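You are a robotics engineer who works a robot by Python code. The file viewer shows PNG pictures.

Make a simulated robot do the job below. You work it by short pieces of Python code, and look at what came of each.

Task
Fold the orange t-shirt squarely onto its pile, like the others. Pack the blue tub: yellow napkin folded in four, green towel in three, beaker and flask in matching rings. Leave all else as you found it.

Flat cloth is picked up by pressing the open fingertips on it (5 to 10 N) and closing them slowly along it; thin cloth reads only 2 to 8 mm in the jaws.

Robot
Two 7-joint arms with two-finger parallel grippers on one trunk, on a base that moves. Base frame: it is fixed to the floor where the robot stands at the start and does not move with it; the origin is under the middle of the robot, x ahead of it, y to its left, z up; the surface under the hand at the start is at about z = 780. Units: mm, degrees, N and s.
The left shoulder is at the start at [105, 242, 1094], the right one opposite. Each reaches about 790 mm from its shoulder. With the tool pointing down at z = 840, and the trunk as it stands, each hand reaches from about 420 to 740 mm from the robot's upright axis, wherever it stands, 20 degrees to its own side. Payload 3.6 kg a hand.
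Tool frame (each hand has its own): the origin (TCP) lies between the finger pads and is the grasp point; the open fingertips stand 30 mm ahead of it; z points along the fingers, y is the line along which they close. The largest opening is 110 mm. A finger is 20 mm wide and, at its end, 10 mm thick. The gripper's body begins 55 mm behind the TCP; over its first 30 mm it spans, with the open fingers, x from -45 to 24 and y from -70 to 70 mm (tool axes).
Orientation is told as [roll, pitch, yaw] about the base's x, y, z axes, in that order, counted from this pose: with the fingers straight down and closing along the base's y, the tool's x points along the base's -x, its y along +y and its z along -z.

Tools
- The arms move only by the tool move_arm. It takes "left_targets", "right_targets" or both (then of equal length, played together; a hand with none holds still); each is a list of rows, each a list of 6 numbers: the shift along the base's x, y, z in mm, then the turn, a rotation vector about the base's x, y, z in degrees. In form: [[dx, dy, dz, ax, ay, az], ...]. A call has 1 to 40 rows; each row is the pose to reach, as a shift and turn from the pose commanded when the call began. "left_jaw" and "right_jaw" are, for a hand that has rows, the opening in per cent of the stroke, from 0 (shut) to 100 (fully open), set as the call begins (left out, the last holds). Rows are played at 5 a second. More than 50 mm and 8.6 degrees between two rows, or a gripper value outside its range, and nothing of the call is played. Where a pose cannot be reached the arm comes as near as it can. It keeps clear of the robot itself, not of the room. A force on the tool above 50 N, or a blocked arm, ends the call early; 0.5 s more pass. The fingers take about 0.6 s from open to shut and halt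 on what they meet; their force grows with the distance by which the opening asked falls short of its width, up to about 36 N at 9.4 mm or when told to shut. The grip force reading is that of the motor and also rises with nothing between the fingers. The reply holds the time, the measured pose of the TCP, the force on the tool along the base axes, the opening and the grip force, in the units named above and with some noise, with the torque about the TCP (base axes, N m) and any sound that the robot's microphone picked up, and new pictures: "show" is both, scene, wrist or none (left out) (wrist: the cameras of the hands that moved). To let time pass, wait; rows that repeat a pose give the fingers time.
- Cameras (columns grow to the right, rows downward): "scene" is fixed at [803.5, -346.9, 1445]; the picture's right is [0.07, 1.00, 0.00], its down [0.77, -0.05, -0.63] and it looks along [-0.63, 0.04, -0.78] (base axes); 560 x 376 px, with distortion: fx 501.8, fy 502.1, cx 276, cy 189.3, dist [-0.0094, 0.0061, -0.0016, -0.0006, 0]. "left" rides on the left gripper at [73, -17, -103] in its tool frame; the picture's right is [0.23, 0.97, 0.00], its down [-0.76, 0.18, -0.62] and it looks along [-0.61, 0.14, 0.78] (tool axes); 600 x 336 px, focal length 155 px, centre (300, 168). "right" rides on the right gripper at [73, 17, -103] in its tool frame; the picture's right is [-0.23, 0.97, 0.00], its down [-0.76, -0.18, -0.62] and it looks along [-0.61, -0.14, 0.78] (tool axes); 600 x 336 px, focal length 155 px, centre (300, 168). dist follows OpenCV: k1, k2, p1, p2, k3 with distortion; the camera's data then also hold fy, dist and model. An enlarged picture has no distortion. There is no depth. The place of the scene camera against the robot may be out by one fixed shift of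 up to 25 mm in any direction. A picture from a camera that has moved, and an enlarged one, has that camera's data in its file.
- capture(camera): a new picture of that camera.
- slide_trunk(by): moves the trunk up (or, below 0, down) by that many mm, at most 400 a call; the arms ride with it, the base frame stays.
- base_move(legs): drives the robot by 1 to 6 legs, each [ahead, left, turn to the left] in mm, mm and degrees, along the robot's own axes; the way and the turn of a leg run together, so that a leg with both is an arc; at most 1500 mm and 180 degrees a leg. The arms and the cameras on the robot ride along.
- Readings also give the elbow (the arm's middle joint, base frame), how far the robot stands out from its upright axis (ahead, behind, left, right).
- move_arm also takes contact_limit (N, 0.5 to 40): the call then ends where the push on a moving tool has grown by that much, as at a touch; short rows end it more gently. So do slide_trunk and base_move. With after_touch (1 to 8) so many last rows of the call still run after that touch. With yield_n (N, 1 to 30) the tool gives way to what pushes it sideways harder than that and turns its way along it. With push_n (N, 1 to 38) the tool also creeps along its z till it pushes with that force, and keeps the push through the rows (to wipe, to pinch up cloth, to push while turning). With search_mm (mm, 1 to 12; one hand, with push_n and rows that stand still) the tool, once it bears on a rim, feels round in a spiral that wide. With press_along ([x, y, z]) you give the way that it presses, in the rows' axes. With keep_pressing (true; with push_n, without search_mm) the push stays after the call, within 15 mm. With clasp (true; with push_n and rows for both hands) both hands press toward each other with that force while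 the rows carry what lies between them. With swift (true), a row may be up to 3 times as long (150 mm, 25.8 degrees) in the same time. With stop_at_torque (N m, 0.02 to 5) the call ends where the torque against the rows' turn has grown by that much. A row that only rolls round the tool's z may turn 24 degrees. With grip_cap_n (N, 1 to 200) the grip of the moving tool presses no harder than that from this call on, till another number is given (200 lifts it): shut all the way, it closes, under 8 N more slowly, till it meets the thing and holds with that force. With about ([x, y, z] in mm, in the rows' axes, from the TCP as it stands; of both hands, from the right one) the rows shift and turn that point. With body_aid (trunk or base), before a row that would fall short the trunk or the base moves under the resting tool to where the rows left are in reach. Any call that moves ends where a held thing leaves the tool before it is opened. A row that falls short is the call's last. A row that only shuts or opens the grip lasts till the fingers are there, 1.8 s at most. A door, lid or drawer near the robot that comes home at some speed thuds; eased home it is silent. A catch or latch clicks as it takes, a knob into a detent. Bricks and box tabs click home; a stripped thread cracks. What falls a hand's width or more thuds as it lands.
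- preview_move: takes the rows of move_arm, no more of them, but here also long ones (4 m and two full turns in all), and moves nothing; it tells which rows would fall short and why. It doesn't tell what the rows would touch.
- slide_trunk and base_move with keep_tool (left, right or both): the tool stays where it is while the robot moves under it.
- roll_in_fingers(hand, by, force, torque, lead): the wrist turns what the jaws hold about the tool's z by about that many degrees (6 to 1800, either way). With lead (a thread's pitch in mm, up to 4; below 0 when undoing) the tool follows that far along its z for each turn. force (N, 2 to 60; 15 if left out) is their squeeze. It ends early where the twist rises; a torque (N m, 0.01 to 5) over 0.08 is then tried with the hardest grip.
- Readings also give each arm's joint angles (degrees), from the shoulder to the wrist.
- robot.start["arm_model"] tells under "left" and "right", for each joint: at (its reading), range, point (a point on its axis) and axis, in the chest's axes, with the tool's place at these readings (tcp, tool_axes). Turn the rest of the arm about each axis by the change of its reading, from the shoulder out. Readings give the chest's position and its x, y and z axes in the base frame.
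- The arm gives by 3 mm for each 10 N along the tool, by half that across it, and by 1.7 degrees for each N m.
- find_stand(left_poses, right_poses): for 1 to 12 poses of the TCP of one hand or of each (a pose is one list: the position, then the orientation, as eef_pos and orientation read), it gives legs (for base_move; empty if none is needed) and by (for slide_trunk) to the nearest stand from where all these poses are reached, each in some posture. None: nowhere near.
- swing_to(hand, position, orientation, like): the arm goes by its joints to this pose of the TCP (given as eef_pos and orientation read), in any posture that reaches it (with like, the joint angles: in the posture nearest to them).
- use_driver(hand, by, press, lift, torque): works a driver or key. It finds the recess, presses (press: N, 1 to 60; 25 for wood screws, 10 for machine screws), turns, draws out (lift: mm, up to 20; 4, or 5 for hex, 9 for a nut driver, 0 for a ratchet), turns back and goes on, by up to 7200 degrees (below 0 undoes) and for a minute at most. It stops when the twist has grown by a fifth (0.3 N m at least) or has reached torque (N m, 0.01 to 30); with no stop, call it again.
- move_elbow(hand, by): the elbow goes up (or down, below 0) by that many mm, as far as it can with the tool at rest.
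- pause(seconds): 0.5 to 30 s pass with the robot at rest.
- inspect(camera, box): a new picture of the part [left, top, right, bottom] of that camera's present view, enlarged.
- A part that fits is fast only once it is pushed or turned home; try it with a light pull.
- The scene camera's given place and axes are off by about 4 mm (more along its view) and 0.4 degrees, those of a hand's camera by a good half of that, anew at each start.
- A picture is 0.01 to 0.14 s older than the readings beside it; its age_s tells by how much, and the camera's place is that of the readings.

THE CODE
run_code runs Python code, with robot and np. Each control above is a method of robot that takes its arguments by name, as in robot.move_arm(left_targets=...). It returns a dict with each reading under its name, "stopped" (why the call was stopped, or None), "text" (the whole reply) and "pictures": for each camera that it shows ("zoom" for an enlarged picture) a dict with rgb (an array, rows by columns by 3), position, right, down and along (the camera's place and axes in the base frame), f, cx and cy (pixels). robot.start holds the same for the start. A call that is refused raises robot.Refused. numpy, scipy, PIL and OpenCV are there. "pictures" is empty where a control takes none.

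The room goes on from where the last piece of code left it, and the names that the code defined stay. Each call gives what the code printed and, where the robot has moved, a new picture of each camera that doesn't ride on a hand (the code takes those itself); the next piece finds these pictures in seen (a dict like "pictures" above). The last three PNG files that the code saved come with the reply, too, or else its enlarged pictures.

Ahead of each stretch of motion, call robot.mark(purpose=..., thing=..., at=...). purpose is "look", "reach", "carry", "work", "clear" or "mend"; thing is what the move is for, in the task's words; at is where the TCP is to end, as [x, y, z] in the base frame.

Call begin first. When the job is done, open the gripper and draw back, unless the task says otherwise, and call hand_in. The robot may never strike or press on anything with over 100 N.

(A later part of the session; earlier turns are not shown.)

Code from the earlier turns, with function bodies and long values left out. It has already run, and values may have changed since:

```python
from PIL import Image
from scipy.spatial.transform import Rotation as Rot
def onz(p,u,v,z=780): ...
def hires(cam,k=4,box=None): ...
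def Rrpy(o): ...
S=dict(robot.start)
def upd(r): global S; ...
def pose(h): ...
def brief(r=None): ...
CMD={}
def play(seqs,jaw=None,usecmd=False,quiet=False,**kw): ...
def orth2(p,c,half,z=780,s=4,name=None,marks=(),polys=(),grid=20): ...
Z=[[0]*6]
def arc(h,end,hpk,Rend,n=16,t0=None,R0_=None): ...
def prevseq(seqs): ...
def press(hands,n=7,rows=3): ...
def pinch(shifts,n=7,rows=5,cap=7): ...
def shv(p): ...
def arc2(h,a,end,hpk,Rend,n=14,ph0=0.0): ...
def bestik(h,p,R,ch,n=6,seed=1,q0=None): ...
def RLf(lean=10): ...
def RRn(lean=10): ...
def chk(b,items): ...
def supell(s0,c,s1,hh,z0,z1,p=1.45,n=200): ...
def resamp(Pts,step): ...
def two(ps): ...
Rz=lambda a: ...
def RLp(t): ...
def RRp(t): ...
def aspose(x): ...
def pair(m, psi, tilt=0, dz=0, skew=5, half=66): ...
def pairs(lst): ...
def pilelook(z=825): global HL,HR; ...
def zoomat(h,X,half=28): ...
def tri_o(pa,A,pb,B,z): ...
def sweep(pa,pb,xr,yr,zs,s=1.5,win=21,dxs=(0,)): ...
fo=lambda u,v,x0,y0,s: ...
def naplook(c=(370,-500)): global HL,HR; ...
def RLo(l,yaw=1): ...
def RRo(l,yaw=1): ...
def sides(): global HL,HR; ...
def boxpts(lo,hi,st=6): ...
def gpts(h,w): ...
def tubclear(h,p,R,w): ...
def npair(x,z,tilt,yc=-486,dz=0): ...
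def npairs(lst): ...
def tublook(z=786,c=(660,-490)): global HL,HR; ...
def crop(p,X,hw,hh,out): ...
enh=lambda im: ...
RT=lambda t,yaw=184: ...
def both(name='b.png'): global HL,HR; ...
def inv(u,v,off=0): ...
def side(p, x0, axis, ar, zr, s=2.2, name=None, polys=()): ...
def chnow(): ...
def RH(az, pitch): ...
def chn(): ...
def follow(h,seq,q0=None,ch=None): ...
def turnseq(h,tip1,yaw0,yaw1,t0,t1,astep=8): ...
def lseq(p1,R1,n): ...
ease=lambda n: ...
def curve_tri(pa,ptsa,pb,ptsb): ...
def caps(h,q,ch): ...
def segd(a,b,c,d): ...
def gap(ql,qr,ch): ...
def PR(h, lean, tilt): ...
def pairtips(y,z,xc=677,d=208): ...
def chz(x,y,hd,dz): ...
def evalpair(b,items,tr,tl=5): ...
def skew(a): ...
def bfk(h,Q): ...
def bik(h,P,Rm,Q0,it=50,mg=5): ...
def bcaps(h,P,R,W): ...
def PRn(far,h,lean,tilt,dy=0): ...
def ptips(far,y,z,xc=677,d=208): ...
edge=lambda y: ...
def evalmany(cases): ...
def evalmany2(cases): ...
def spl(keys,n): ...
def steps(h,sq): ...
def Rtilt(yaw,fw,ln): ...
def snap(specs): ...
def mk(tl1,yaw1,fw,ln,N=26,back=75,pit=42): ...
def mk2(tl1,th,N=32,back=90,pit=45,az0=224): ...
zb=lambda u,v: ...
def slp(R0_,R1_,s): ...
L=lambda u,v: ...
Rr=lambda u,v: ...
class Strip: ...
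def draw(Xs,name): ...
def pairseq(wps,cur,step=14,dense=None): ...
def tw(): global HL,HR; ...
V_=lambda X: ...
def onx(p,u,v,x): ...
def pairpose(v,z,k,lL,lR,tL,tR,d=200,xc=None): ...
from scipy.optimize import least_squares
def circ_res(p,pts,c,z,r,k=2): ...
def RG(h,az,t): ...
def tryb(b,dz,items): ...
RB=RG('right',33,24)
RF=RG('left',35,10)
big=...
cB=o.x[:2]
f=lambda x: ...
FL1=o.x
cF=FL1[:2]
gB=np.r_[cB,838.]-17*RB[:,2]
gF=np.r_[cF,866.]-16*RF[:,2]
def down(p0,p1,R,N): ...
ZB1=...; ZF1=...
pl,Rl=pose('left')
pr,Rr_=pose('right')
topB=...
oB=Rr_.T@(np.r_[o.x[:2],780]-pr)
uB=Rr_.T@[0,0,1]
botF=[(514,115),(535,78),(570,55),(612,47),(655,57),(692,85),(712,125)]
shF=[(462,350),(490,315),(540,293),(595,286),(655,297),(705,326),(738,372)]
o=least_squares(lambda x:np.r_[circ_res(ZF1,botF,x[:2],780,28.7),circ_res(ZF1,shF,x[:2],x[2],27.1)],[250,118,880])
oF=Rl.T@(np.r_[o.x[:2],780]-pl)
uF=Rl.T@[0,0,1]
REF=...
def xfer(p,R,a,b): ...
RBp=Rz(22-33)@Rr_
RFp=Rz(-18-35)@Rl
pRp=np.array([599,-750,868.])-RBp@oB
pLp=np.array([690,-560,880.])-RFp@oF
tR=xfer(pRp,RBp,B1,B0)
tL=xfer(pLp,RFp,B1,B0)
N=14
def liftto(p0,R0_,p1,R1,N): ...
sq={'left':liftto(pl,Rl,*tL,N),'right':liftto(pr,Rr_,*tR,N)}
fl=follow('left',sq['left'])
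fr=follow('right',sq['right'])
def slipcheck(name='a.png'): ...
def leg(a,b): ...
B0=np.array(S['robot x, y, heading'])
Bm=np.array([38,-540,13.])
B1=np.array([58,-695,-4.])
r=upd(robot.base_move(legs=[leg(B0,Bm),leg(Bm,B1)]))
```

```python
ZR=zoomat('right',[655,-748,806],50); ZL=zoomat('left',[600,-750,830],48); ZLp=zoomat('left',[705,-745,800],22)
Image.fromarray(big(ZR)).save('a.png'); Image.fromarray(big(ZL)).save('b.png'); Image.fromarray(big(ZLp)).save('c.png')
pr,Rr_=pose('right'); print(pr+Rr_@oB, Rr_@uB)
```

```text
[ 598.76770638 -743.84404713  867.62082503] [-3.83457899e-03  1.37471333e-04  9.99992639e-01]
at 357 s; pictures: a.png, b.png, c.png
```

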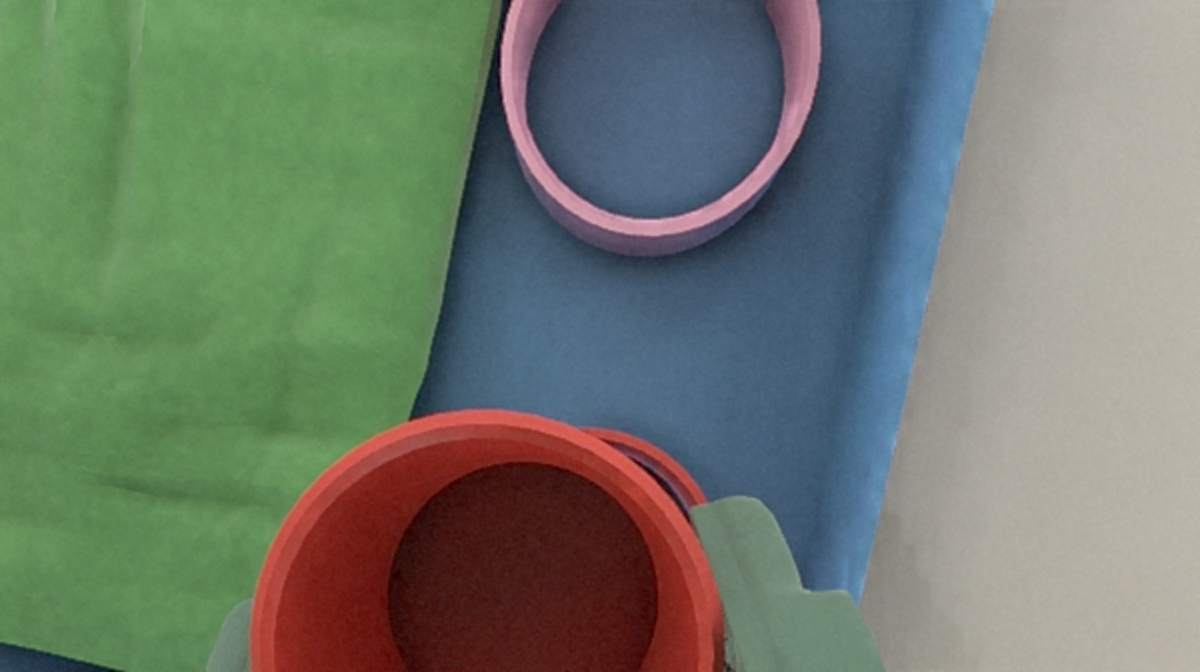

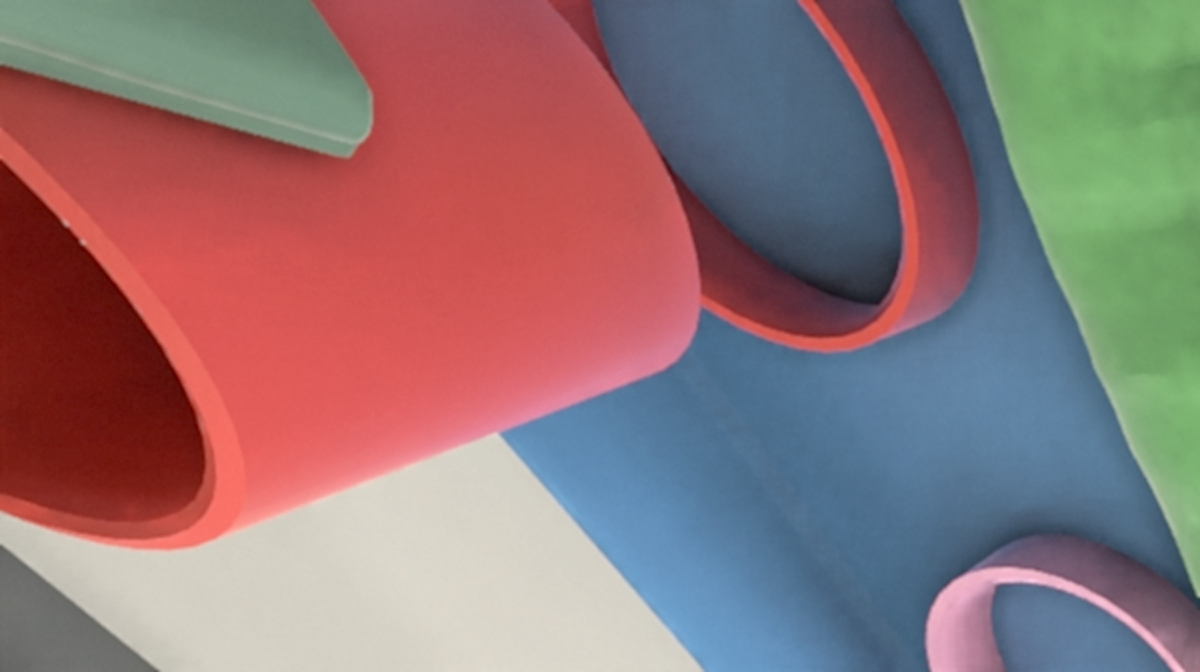

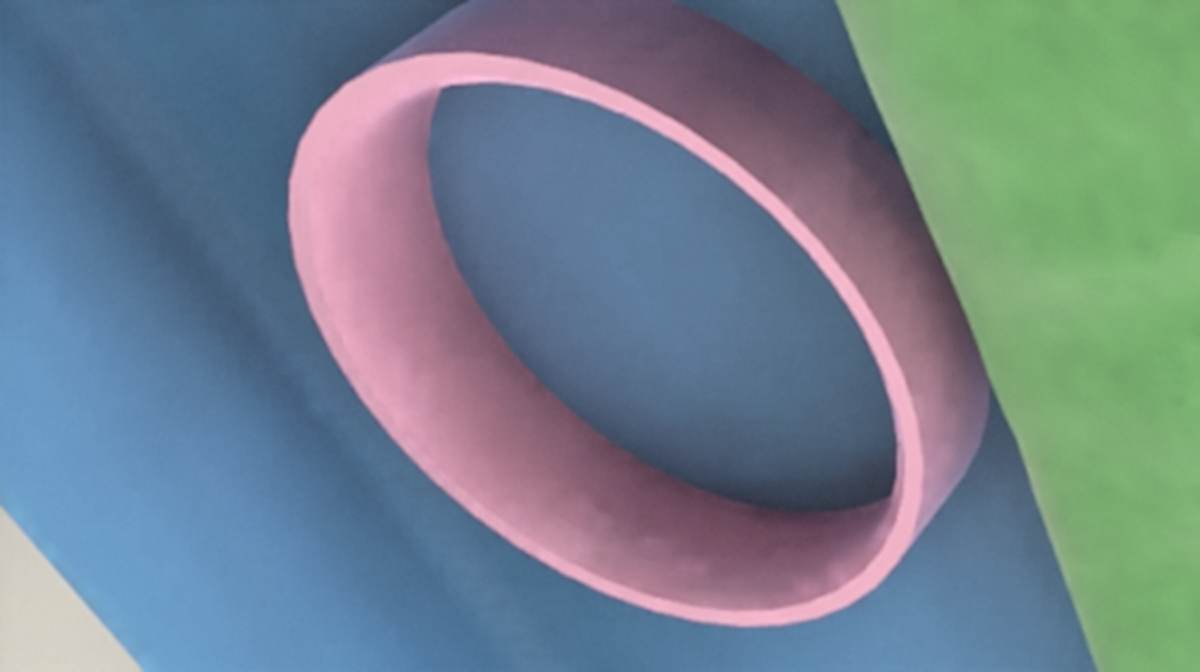

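```python
def fitc(p,pts,z,r=None,c0=(650,-745)):
    if r is None:
        P=np.array([onz(p,u/2-.25,v/2-.25,z)[:2] for u,v in pts]); o=least_squares(lambda x:circ_res(p,pts,x[:2],z,x[2]),[*P.mean(0),33])
    else: o=least_squares(lambda x:circ_res(p,pts,x[:2],z,r),c0)
    return o.x.round(1),np.abs(o.fun).max().round(2)
pkR=[(506,15),(500,70),(513,130),(550,192),(600,227),(650,236),(710,224),(770,180),(808,115),(821,50),(817,10)]
pkRi=[(530,130),(565,184),(610,211),(650,218),(705,207),(755,170),(790,115)]
pkL=[(289,205),(305,130),(365,70),(450,52),(550,65),(660,112),(770,188),(870,305),(918,420),(915,530),(870,592),(760,627),(650,610),(520,548),(400,447),(315,312)]
rdR=[(595,428),(640,440),(680,466),(703,495)]
rdL=[(815,3),(870,85),(905,170),(918,245),(903,320),(870,344),(835,352),(780,343),(705,307)]
for z in(802,806,810):
    a=fitc(ZR,pkR,z); b_=fitc(ZLp,pkL,z)
    print(z,'pink R',a,'inner',fitc(ZR,pkRi,z),'pink L',b_,'red R',fitc(ZR,rdR,z,a[0][2],(600,-750)),'red L',fitc(ZL,rdL,z,b_[0][2],(600,-750)))
bkL=[(560,8),(620,95),(675,185),(697,260),(697,320),(680,358)]; bkT=[(5,135),(100,245),(185,345),(235,430),(243,490),(220,535),(165,549),(80,538),(5,515)]
o=least_squares(lambda x:np.r_[circ_res(ZL,bkL,x[:2],x[2],29),circ_res(ZL,bkT,x[:2],x[2]+72,29)],[600,-745,868]); print('beaker seen by left',o.x.round(1),np.abs(o.fun).max().round(2))
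```

```text
802 pink R (array([ 712.6, -748.8,   34.8]), np.float64(0.44)) inner (array([ 712.4, -749. ,   30.9]), np.float64(0.11)) pink L (array([ 707.6, -743.2,   34.1]), np.float64(0.37)) red R (array([ 600.6, -754.5]), np.float64(0.11)) red L (array([ 597.6, -749.9]), np.float64(0.37))
806 pink R (array([ 711.2, -748.9,   34.2]), np.float64(0.43)) inner (array([ 711. , -749.1,   30.4]), np.float64(0.1)) pink L (array([ 706. , -740.2,   33.6]), np.float64(0.36)) red R (array([ 601. , -754.5]), np.float64(0.11)) red L (array([ 597.5, -746.8]), np.float64(0.37))
810 pink R (array([ 709.8, -748.9,   33.7]), np.float64(0.43)) inner (array([ 709.6, -749.1,   30. ]), np.float64(0.1)) pink L (array([ 704.3, -737.2,   33.1]), np.float64(0.35)) red R (array([ 601.2, -754.4]), np.float64(0.1)) red L (array([ 597.5, -743.6]), np.float64(0.37))
beaker seen by left [ 595.1 -736.7  868.3] 1.29
at 357 s; pictures: none, as the robot has not moved
```

```python
def objpose(bottom,R,o): return (np.array(bottom,float)-R@o,R)
pr,Rr_=pose('right'); u=Rr_@uB; RBp=Rot.from_rotvec(np.cross(u,[0,0,1])).as_matrix()@Rr_
cR=np.array([600.9,-755.0])
print(tubclear('right',*objpose([*cR,783],RBp,oB),57),tubclear('right',*objpose([*cR,783],RBp,oB),68))
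sq={'right':down(pr,objpose([*cR,812],RBp,oB)[0],RBp,6)}
robot.mark(purpose='carry',thing='beaker',at=objpose([*cR,783],RBp,oB)[0].round().tolist())
play(sq)
pr,Rr_=pose('right'); print(pr+Rr_@oB, Rr_@uB)
ZL=zoomat('left',[598,-748,812],42); Image.fromarray(big(ZL)).save('a.png')
ZR=zoomat('right',[630,-752,812],60); Image.fromarray(big(ZR)).save('b.png')
```

```text
(np.float64(7.5), np.float64(825.3)) (np.float64(5.9), np.float64(825.3))
t 359.1 stopped: None base [61.4, -700.3, -3.9] trunk [-254.0, 509.0]
  left [685.6, -551.4, 981.8] [0.0, -10.1, -17.4] F [-0.9, -0.2, -1.7] w 57.0 gf 14.5 elb [450.1, -334.9, 1170.1] q [109, 33, -96, 81, 120, -97, 64]
  right [595.6, -756.7, 885.6] [0.3, 24.1, -157.5] F [-0.1, -0.5, -0.7] w 57.0 gf 13.6 elb [398.0, -1038.9, 995.9] q [71, 19, -68, 101, 80, -108, -101]
  > right joints allow a turn about the tool's z of: [300.0, -70.0]
[ 601.19553734 -754.20591293  811.80966776] [-0.0028307   0.00227909  0.9999934 ]
at 359 s; pictures: scene, a.png, b.png
```

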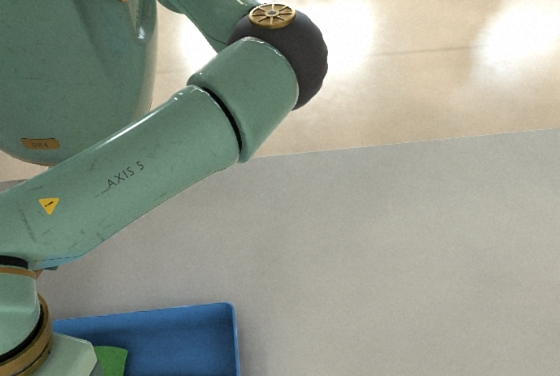

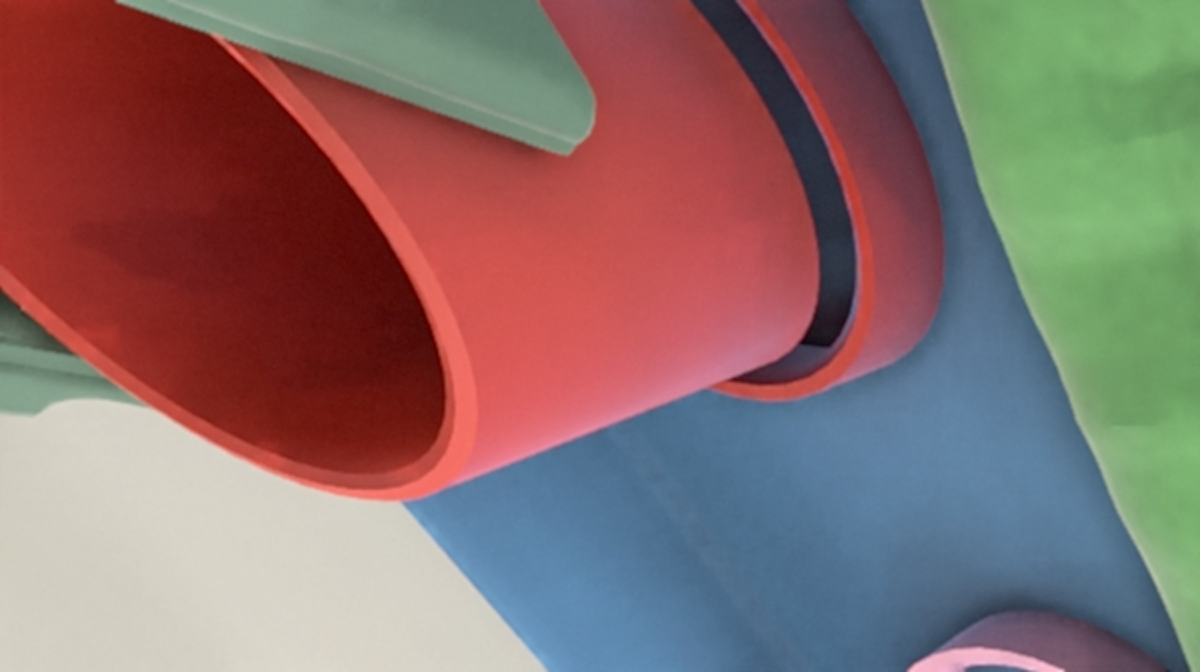

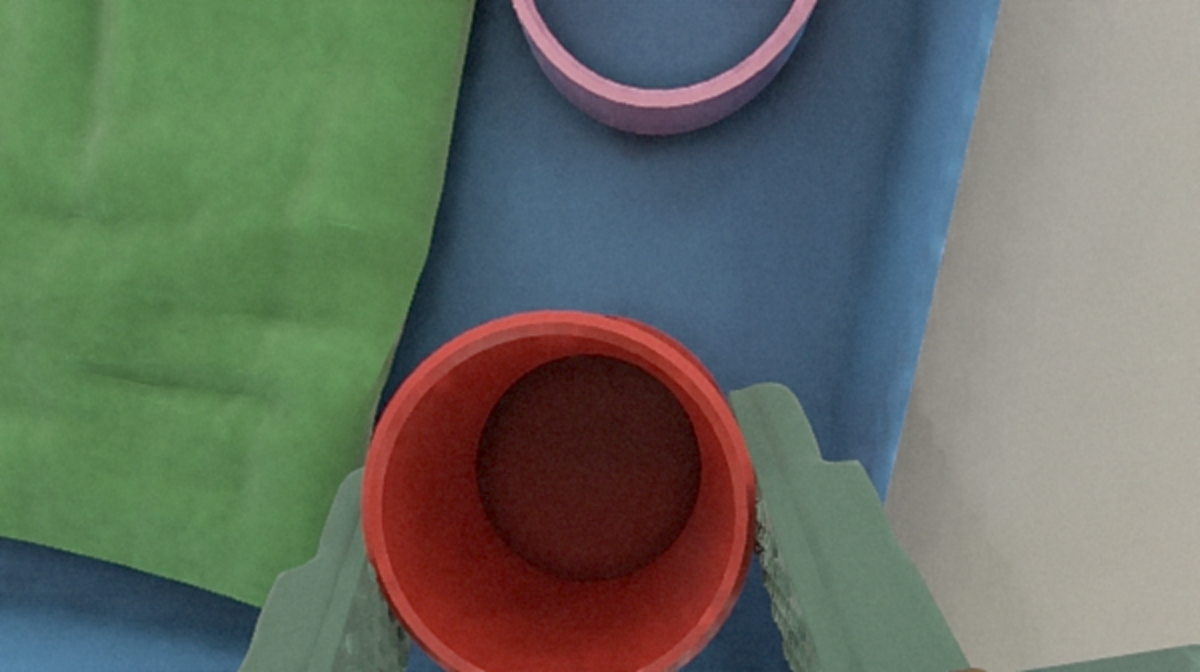

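```python
rdL=[(757,3),(815,88),(855,175),(875,275),(862,345),(825,389),(780,401),(740,398),(712,389)]
bkL=[(692,2),(750,75),(795,160),(817,245),(814,315),(792,350)]; bkT=[(275,62),(350,150),(420,245),(465,345),(477,415),(455,478),(395,501),(320,490),(230,453)]
for z in(803,805): print('ring',z,fitc(ZL,rdL,z,34.1,(600,-750)),fitc(ZL,rdL,z))
for z in(811.5,813.5): print('beaker',z,fitc(ZL,bkL,z,28.7,(600,-750)),fitc(ZL,bkT,z+72,29,(600,-750)))
print('right cam ring',fitc(ZR,[(618,317),(655,328),(690,353),(712,378)],803.5,34.6,(600,-755)),'pink',fitc(ZR,[(513,5),(545,55),(600,95),(655,107),(715,97),(775,60),(815,5)],803.5,34.6,(712,-749)))
```

```text
ring 803 (array([ 597.5, -749.3]), np.float64(0.24)) (array([ 597.4, -749.3,   34.1]), np.float64(0.23))
ring 805 (array([ 597.2, -748. ]), np.float64(0.27)) (array([ 597.4, -747.8,   33.9]), np.float64(0.23))
beaker 811.5 (array([ 597.3, -747.1]), np.float64(0.26)) (array([ 597.8, -747.9]), np.float64(0.54))
beaker 813.5 (array([ 597.2, -745.7]), np.float64(0.3)) (array([ 597.4, -745.9]), np.float64(0.74))
right cam ring (array([ 600.6, -754.6]), np.float64(0.15)) pink (array([ 712. , -749.4]), np.float64(0.27))
at 359 s; pictures: none, as the robot has not moved
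```

```python
rows=[[-0.4,-0.9,-z,0,0,0] for z in(3,7,12,17,22,26,29,32)]
r=upd(robot.move_arm(right_targets=rows,contact_limit=4)); brief(r); CMD.clear()
pr,Rr_=pose('right'); print(pr+Rr_@oB)
ZL=zoomat('left',[598,-748,812],48); Image.fromarray(big(ZL)).save('a.png')
```

```text
t 361.2 stopped: stopped in row 8 (right hand): the force on the tool changed by as much as was asked; the commanded pose now lies on the row's line, as far along as the tool got base [61.4, -700.3, -3.9] trunk [-254.0, 509.0]
  left [685.5, -551.5, 981.8] [0.0, -10.1, -17.4] F [-1.2, -0.4, -1.8] w 57.0 gf 13.7 elb [450.1, -334.9, 1170.1] q [109, 33, -96, 81, 120, -97, 64]
  right [595.4, -757.9, 859.9] [0.3, 24.1, -157.5] F [0.4, -0.8, -0.3] w 57.0 gf 13.7 elb [391.0, -1039.1, 983.1] q [69, 19, -69, 100, 76, -104, -104]
  > right joints allow a turn about the tool's z of: [300.0, -70.0]
  > stopped in row 8 (right hand): the force on the tool changed by as much as was asked; the commanded pose now lies on the row's line, as far along as the tool got
[ 600.99553734 -755.40591293  786.10966776]
at 361 s; pictures: scene, a.png
```

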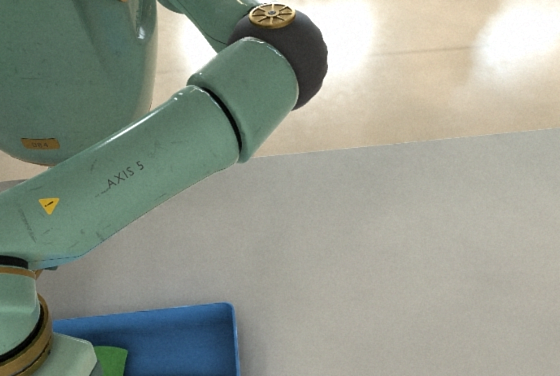

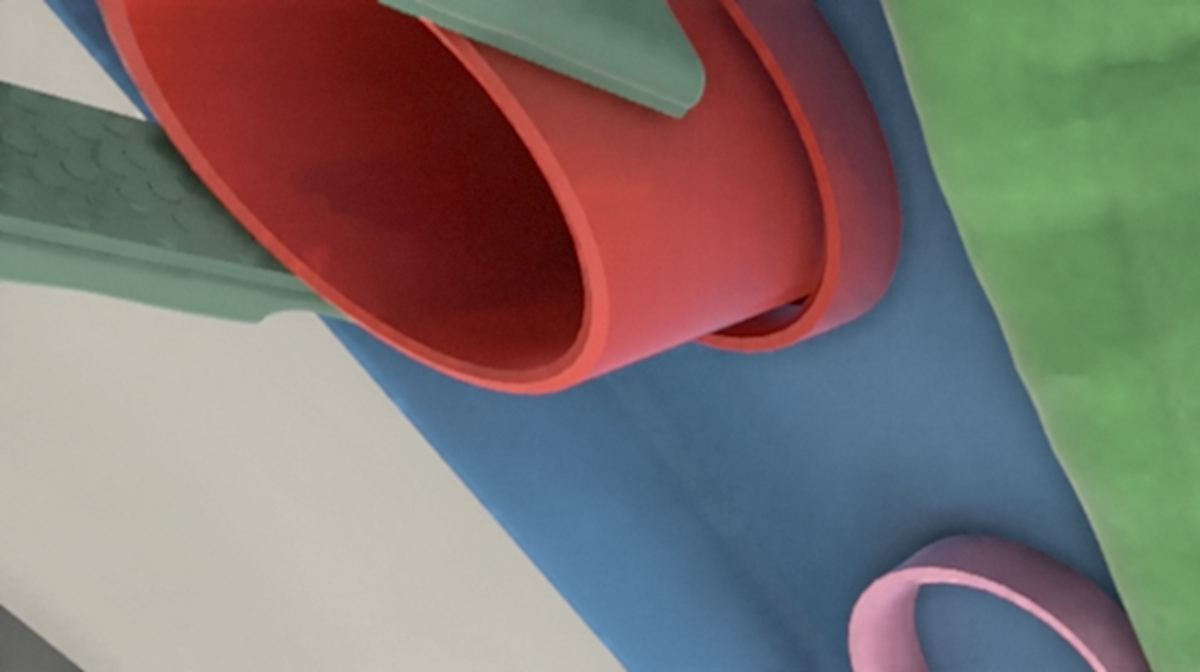

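```python
pr,Rr_=pose('right'); pl,Rl=pose('left'); u=Rl@uF; RFp=Rz(-5)@Rot.from_rotvec(np.cross(u,[0,0,1])).as_matrix()@Rl
cP=np.array([707.2,-742.7]); tL=objpose([*cP,816],RFp,oF)[0]; print(tL,tubclear('left',*objpose([*cP,784],RFp,oF),72))
robot.mark(purpose='clear',thing='beaker',at=(pr+[0,0,60]).round().tolist())
r=upd(robot.move_arm(right_targets=[[0,0,0,0,0,0],[0,0,0,0,0,0],[0,0,12,0,0,0],[0,0,38,0,0,0],[-1,-6,66,0,0,0]],right_jaw=61)); brief(r); CMD.clear()
pr,Rr_=pose('right'); N=14; RRe=Rz(-12)@Rr_
KR=spl([[0,*pr],[0.3,592,-830,965],[0.7,590,-915,985],[1,590,-925,985]],N); sr=[(p,slp(Rr_,RRe,(k+1)/N)) for k,p in enumerate(KR)]
KL=spl([[0,*pl],[0.2,688,-566,981],[0.55,698,-690,972],[0.78,*tL[:2],945],[1,*tL]],N); sl=[(p,slp(Rl,RFp,(k+1)/N*1.4)) for k,p in enumerate(KL)]
print(steps('left',sl),steps('right',sr),[round(gap(follow('left',sl[:k])[0],follow('right',sr[:k])[0],chn())) for k in(4,7,10,14)])
robot.mark(purpose='carry',thing='flask',at=objpose([*cP,784],RFp,oF)[0].round().tolist())
if prevseq({'left':sl,'right':sr}):
    play({'left':sl,'right':sr}); pl,Rl=pose('left'); print(pl+Rl@oF,Rl@uF)
    ZL=zoomat('left',[707,-743,815],42); ZR=zoomat('right',[712,-749,825],42); Image.fromarray(big(ZL)).save('a.png'); Image.fromarray(big(ZR)).save('b.png')
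```

```text
[ 704.24200312 -741.10866955  918.10000001] (np.float64(23.1), np.float64(854.6))
t 362.8 stopped: None base [61.4, -700.3, -3.9] trunk [-254.0, 509.0]
  left [685.5, -551.5, 981.9] [0.0, -10.1, -17.4] F [-1.0, -0.2, -1.9] w 57.0 gf 13.3 elb [450.1, -334.9, 1170.1] q [109, 33, -96, 81, 120, -97, 64]
  right [593.4, -763.4, 925.6] [0.2, 24.2, -157.5] F [0.1, -0.4, -0.1] w 67.1 gf 0.1 elb [407.1, -1046.9, 1020.0] q [76, 20, -67, 104, 88, -112, -98]
  > right joints allow a turn about the tool's z of: [270.0, -70.0]
(np.float64(31.4), np.float64(0.5)) (np.float64(19.8), np.float64(0.9)) [166, 136, 128, 125]
every row is in reach
t 366.1 stopped: None base [61.4, -700.3, -3.9] trunk [-254.0, 509.0]
  left [704.5, -741.5, 918.4] [0.2, -10.2, -22.5] F [-0.5, 0.0, -1.8] w 57.0 gf 13.8 elb [475.0, -518.0, 1127.0] q [100, -1, -95, 48, 114, -92, 58]
  right [590.3, -925.7, 984.9] [-0.1, 24.1, -169.7] F [0.1, -0.6, 0.0] w 67.1 gf 0.1 elb [351.1, -1160.1, 1063.2] q [80, 44, -59, 113, 102, -115, -96]
  > left joints allow a turn about the tool's z of: [230.0, -120.0]
  > right joints allow a turn about the tool's z of: [270.0, -80.0]
[ 707.45619724 -743.09467188  816.3       ] [ 2.01641876e-17 -5.59174709e-19  1.00000000e+00]
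at 366 s; pictures: scene, a.png, b.png
```

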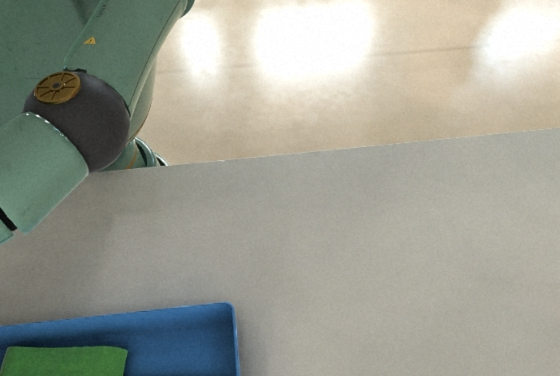

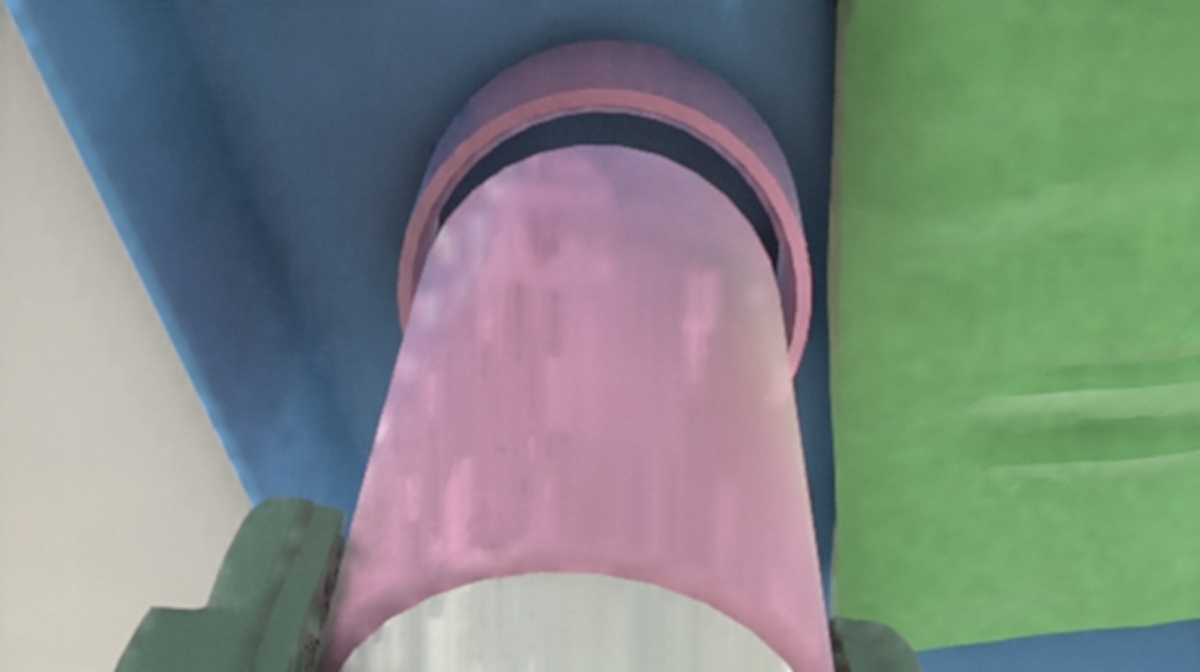

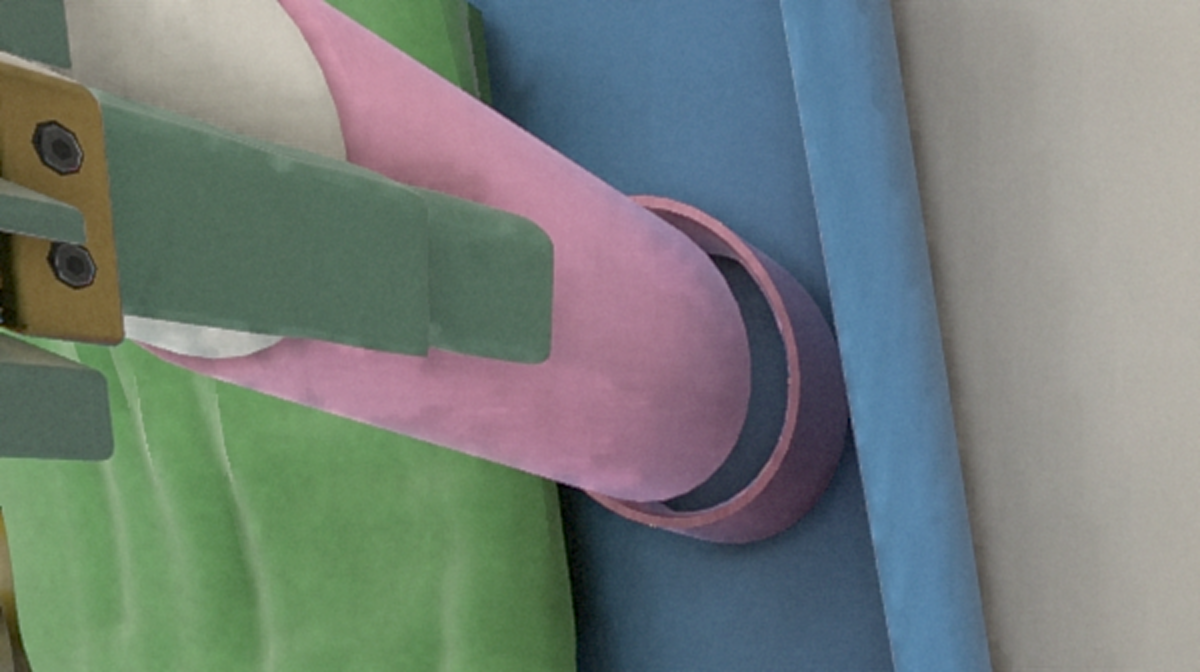

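```python
rgL=[(398,295),(410,220),(450,155),(520,106),(600,88),(680,103),(755,155),(800,225),(812,295),(798,368)]; fbL=[(440,228),(480,186),(535,155),(595,144),(660,156),(720,192),(765,248)]
rgR=[(645,195),(700,212),(755,258),(790,320),(800,380),(788,448),(745,505),(685,529),(630,520),(592,497)]; fbR=[(685,235),(722,275),(745,330),(750,380),(738,440),(700,485),(650,501)]
def res(x):
    zr,zf=x[8],x[9]
    return np.r_[circ_res(ZL,rgL,x[0:2],zr,34.4),circ_res(ZL,fbL,x[0:2]+x[2:4],zf,x[6]),circ_res(ZR,rgR,x[4:6],zr,34.4),circ_res(ZR,fbR,x[4:6]+x[2:4],zf,x[6]),0.3*(zf-816.3),0.3*(x[6]-28.7),x[7]]
o=least_squares(res,[707,-743,0,0,712,-749,28.7,0,804,816]); print(o.x.round(1),np.abs(o.fun).max().round(2)); dF=-o.x[2:4]
```

```text
[ 7.093e+02 -7.432e+02 -1.700e+00 -4.000e-01  7.120e+02 -7.475e+02
  2.940e+01 -0.000e+00  8.038e+02  8.161e+02] 0.26
at 366 s; pictures: none, as the robot has not moved
```

```python
rows=[[1.7,0.4,-z,0,0,0] for z in(4,9,14,19,24,29,32,35)]
r=upd(robot.move_arm(left_targets=rows,contact_limit=5)); brief(r); CMD.clear()
pl,Rl=pose('left'); print(pl+Rl@oF)
ZL=zoomat('left',[707,-743,805],46); ZR=zoomat('right',[712,-749,825],42); Image.fromarray(big(ZL)).save('a.png'); Image.fromarray(big(ZR)).save('b.png')
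```

```text
t 368.3 stopped: stopped in row 8 (left hand): the force on the tool changed by as much as was asked; the commanded pose now lies on the row's line, as far along as the tool got base [61.4, -700.3, -3.9] trunk [-254.0, 509.0]
  left [706.2, -741.1, 888.1] [0.1, -10.3, -22.5] F [-1.0, -0.1, -0.9] w 57.0 gf 13.8 elb [473.0, -523.0, 1108.9] q [96, -2, -95, 46, 111, -89, 56]
  right [590.2, -925.7, 984.8] [-0.1, 24.1, -169.7] F [0.2, -0.3, 0.0] w 67.1 gf 0.1 elb [351.1, -1160.1, 1063.2] q [80, 44, -59, 113, 102, -115, -96]
  > left joints allow a turn about the tool's z of: [230.0, -120.0]
  > stopped in row 8 (left hand): the force on the tool changed by as much as was asked; the commanded pose now lies on the row's line, as far along as the tool got
[ 709.25319132 -742.92579721  786.00672614]
at 368 s; pictures: scene, a.png, b.png
```

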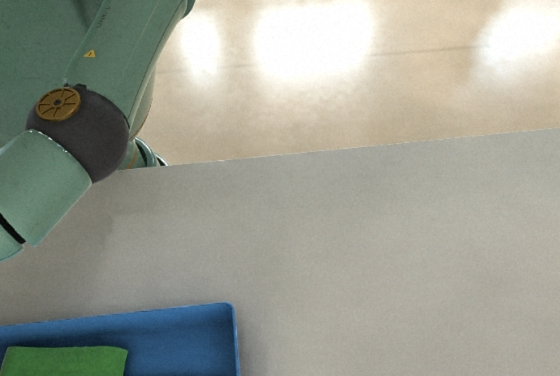

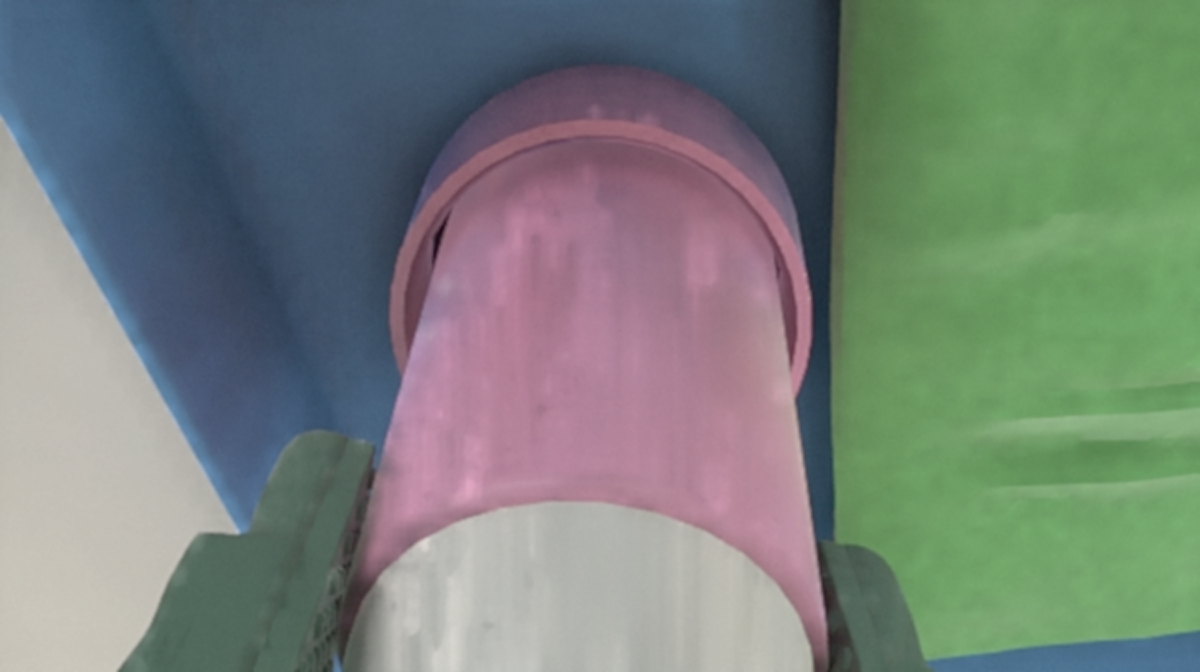

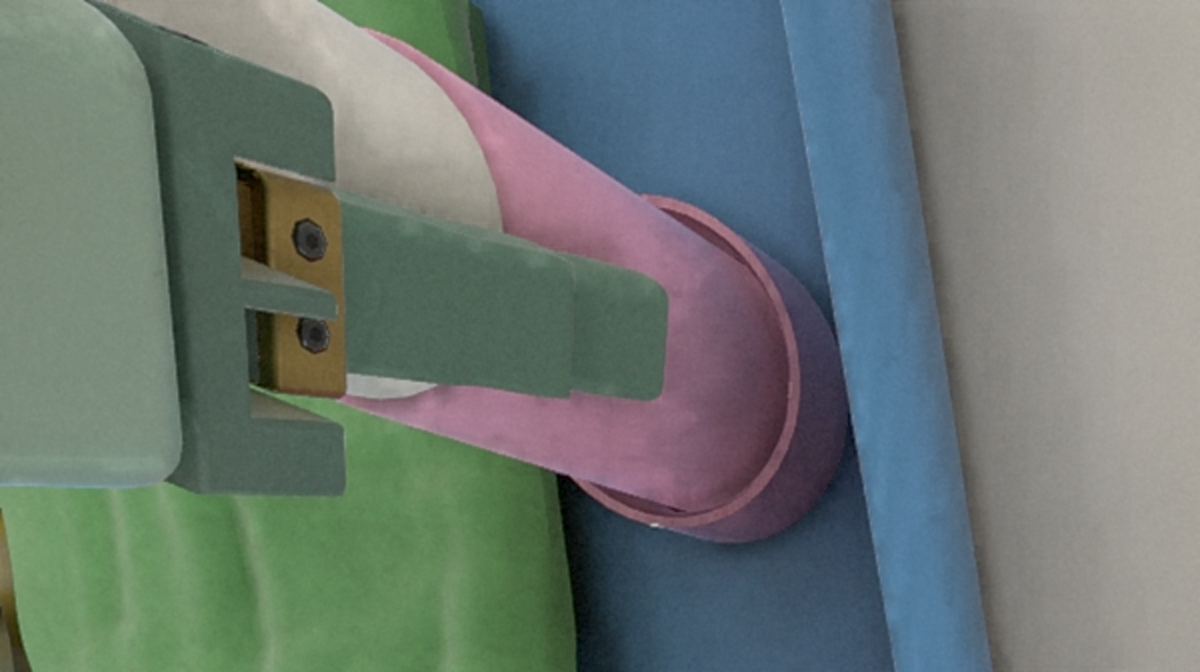

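```python
pl,Rl=pose('left'); tgt=np.array([520,-470,1070.]); Re=Rrpy([0,-10,5])
K=[pl,pl,pl+[0,0,14],pl+[0,0,45],pl+[0,0,80]]+list(spl([[0,*(pl+[0,0,80])],[0.2,690,-715,1000],[0.6,600,-585,1050],[1,*tgt]],11))
sl=[(p,slp(Rl,Re,(k-4)/11)) for k,p in enumerate(K)]; print(steps('left',sl))
robot.mark(purpose='clear',thing='flask',at=tgt.tolist())
if prevseq({'left':sl}):
    play({'left':sl},jaw={'left':72})
    HL=hires('left',4); HR=hires('right',4)
    Image.fromarray(enh(HL['rgb'][::-1,::-1])).resize((1800,1008),Image.LANCZOS).save('a.png')
    Image.fromarray(enh(HR['rgb'][::-1,::-1])).resize((1800,1008),Image.LANCZOS).save('b.png')
    orth2(HL,(680,-595),(190,230),795,2.6,'c.png')
```

```text
(np.float64(42.5), np.float64(2.5))
every row is in reach
t 372.2 stopped: None base [61.4, -700.3, -3.9] trunk [-254.0, 509.0]
  left [520.0, -469.4, 1069.9] [-0.1, -10.0, 5.2] F [-0.6, -0.3, -0.4] w 79.0 gf 0.0 elb [345.0, -221.1, 1226.9] q [132, 59, -102, 122, 137, -110, 106]
  right [590.2, -925.7, 984.8] [-0.1, 24.1, -169.7] F [0.3, -0.4, -0.1] w 67.1 gf 0.0 elb [351.1, -1160.1, 1063.2] q [80, 44, -59, 113, 102, -115, -96]
  > left joints allow a turn about the tool's z of: [320.0, -90.0]
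at 372 s; pictures: scene, a.png, b.png, c.png
```

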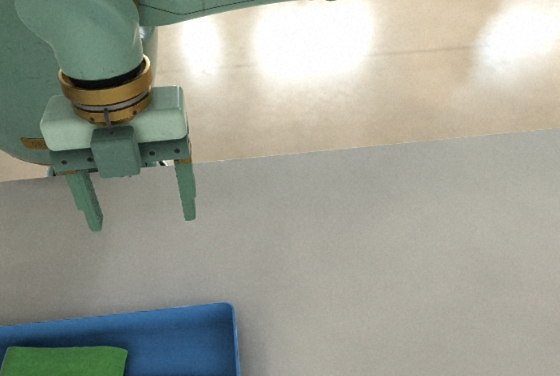

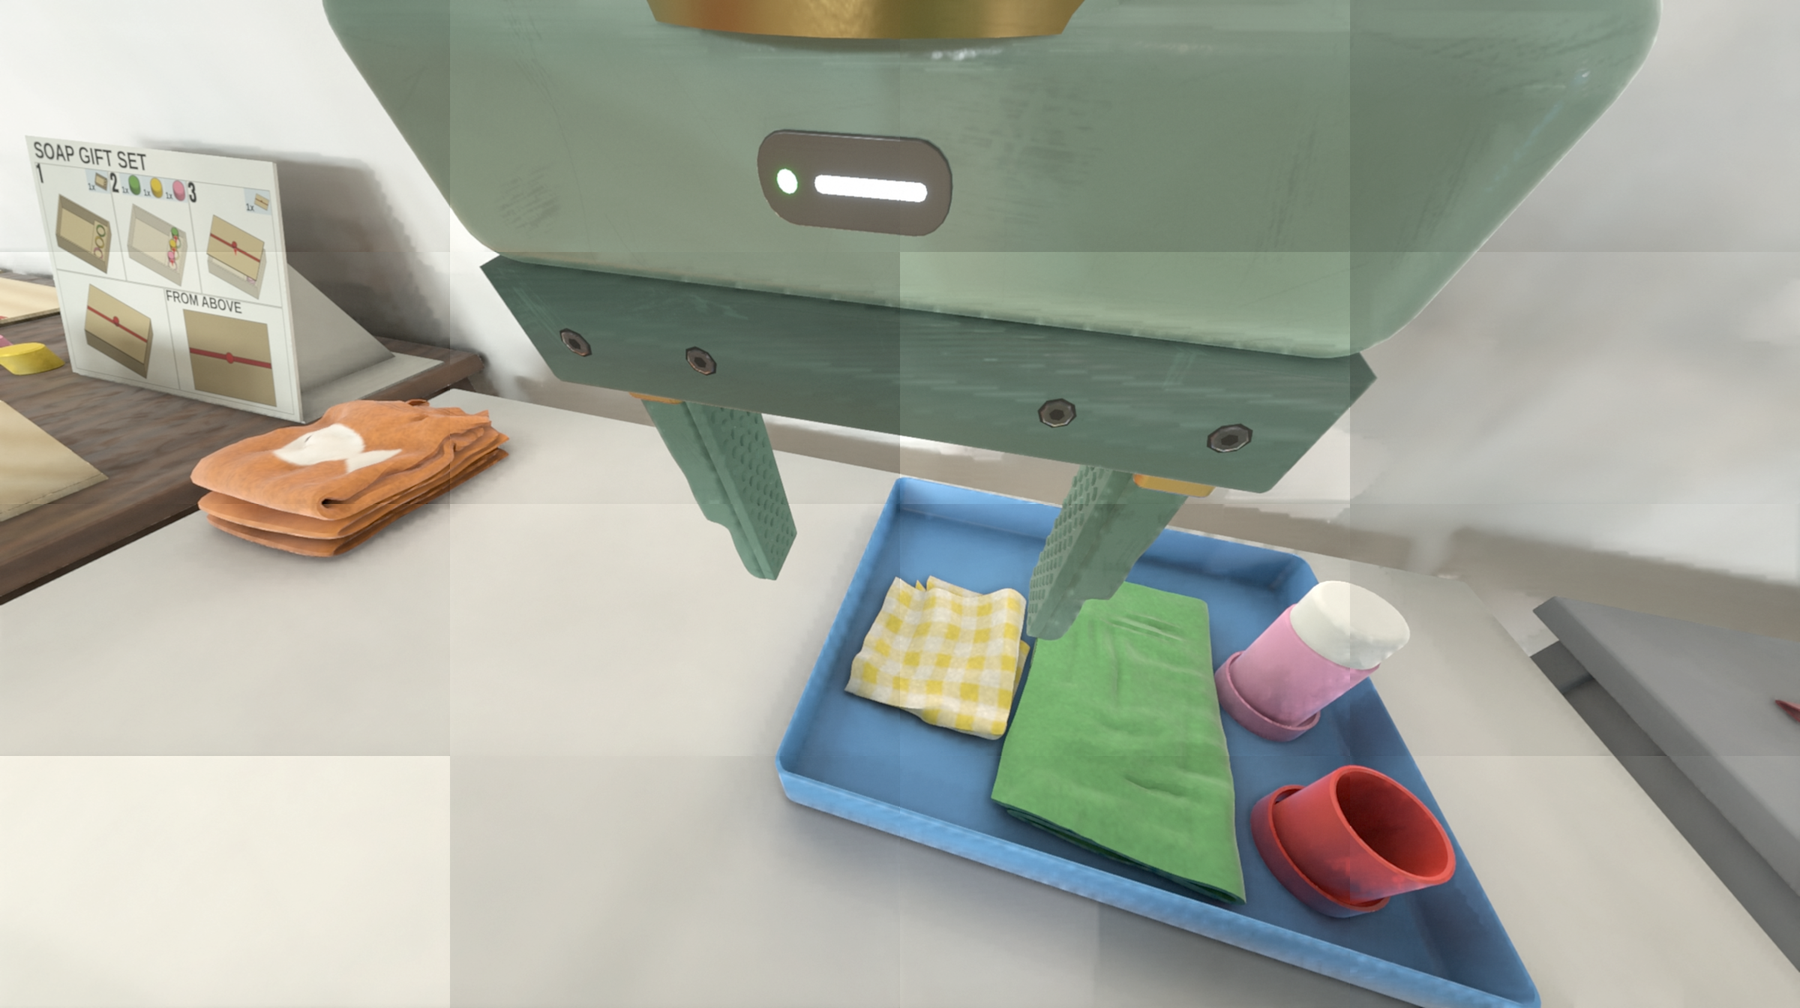

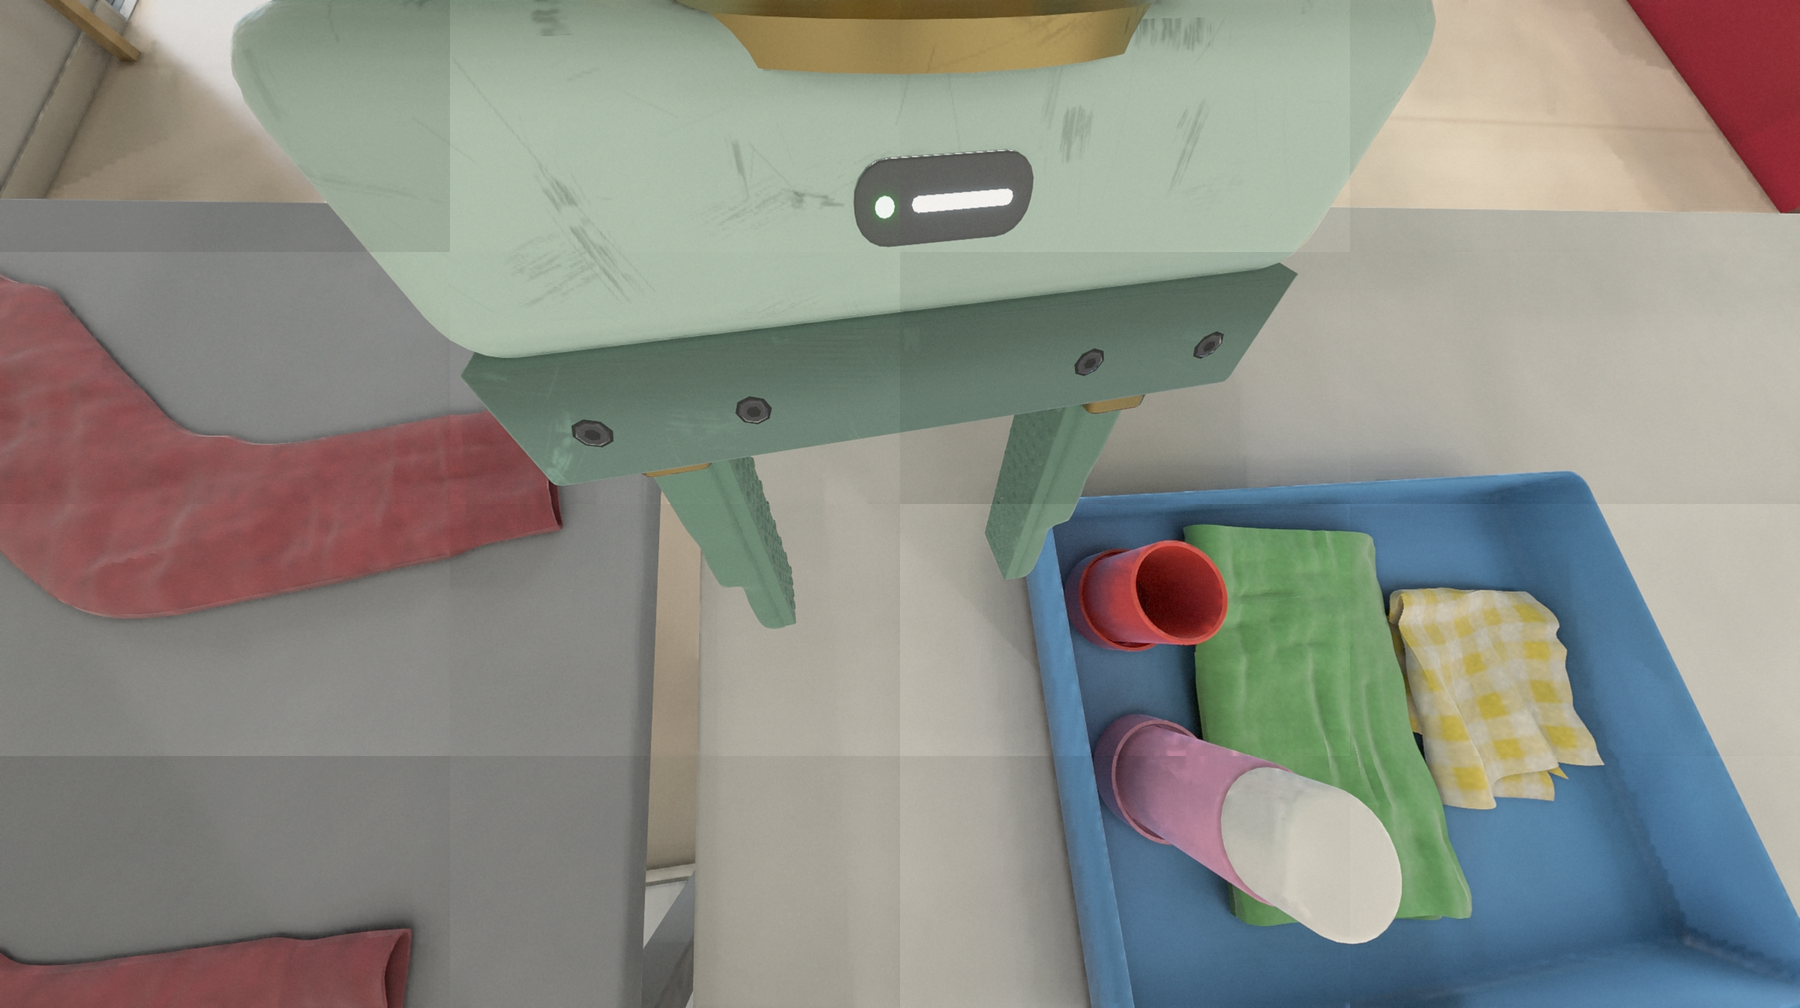

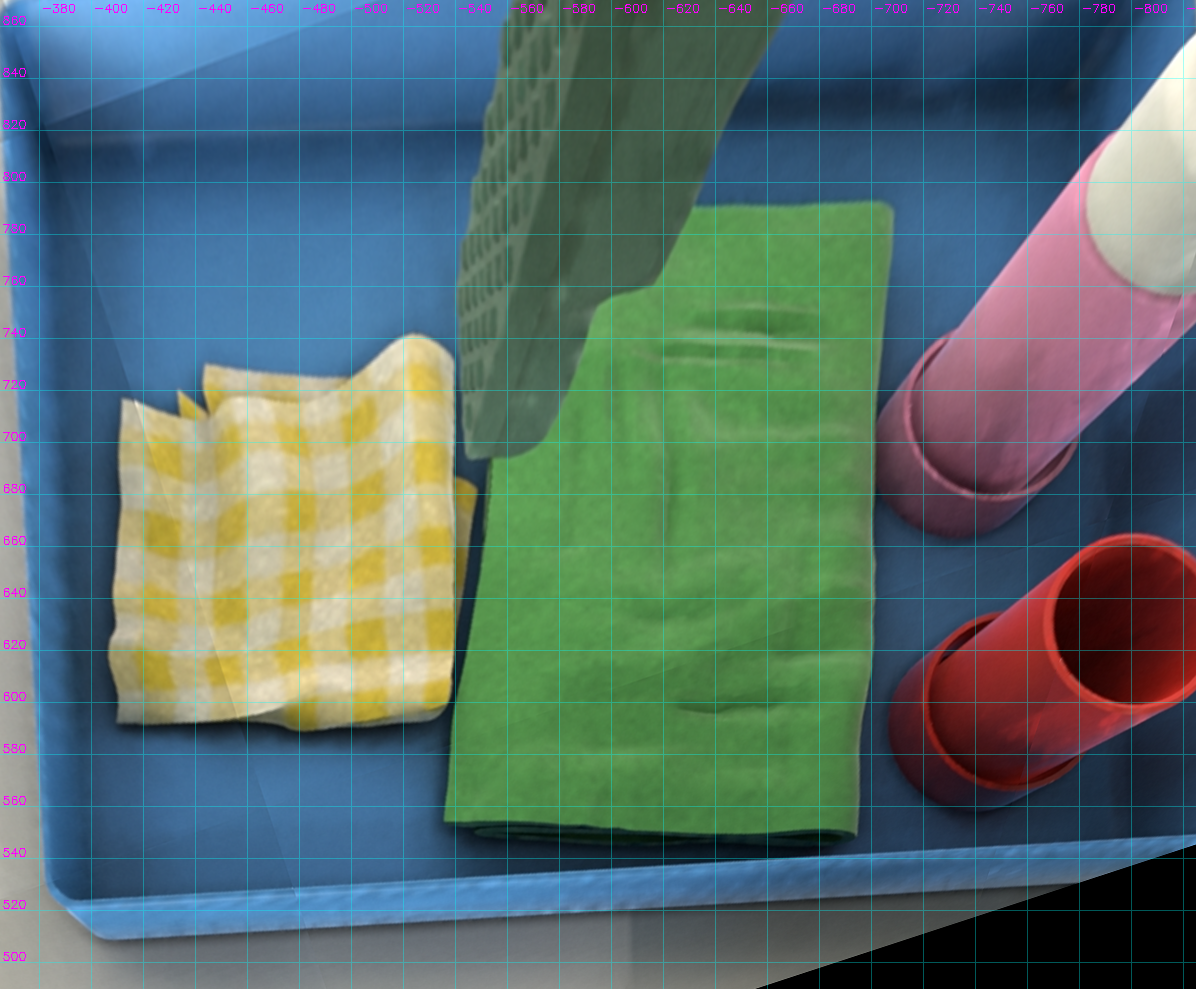

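Request:
hand_in()

```text
Handed in.
```

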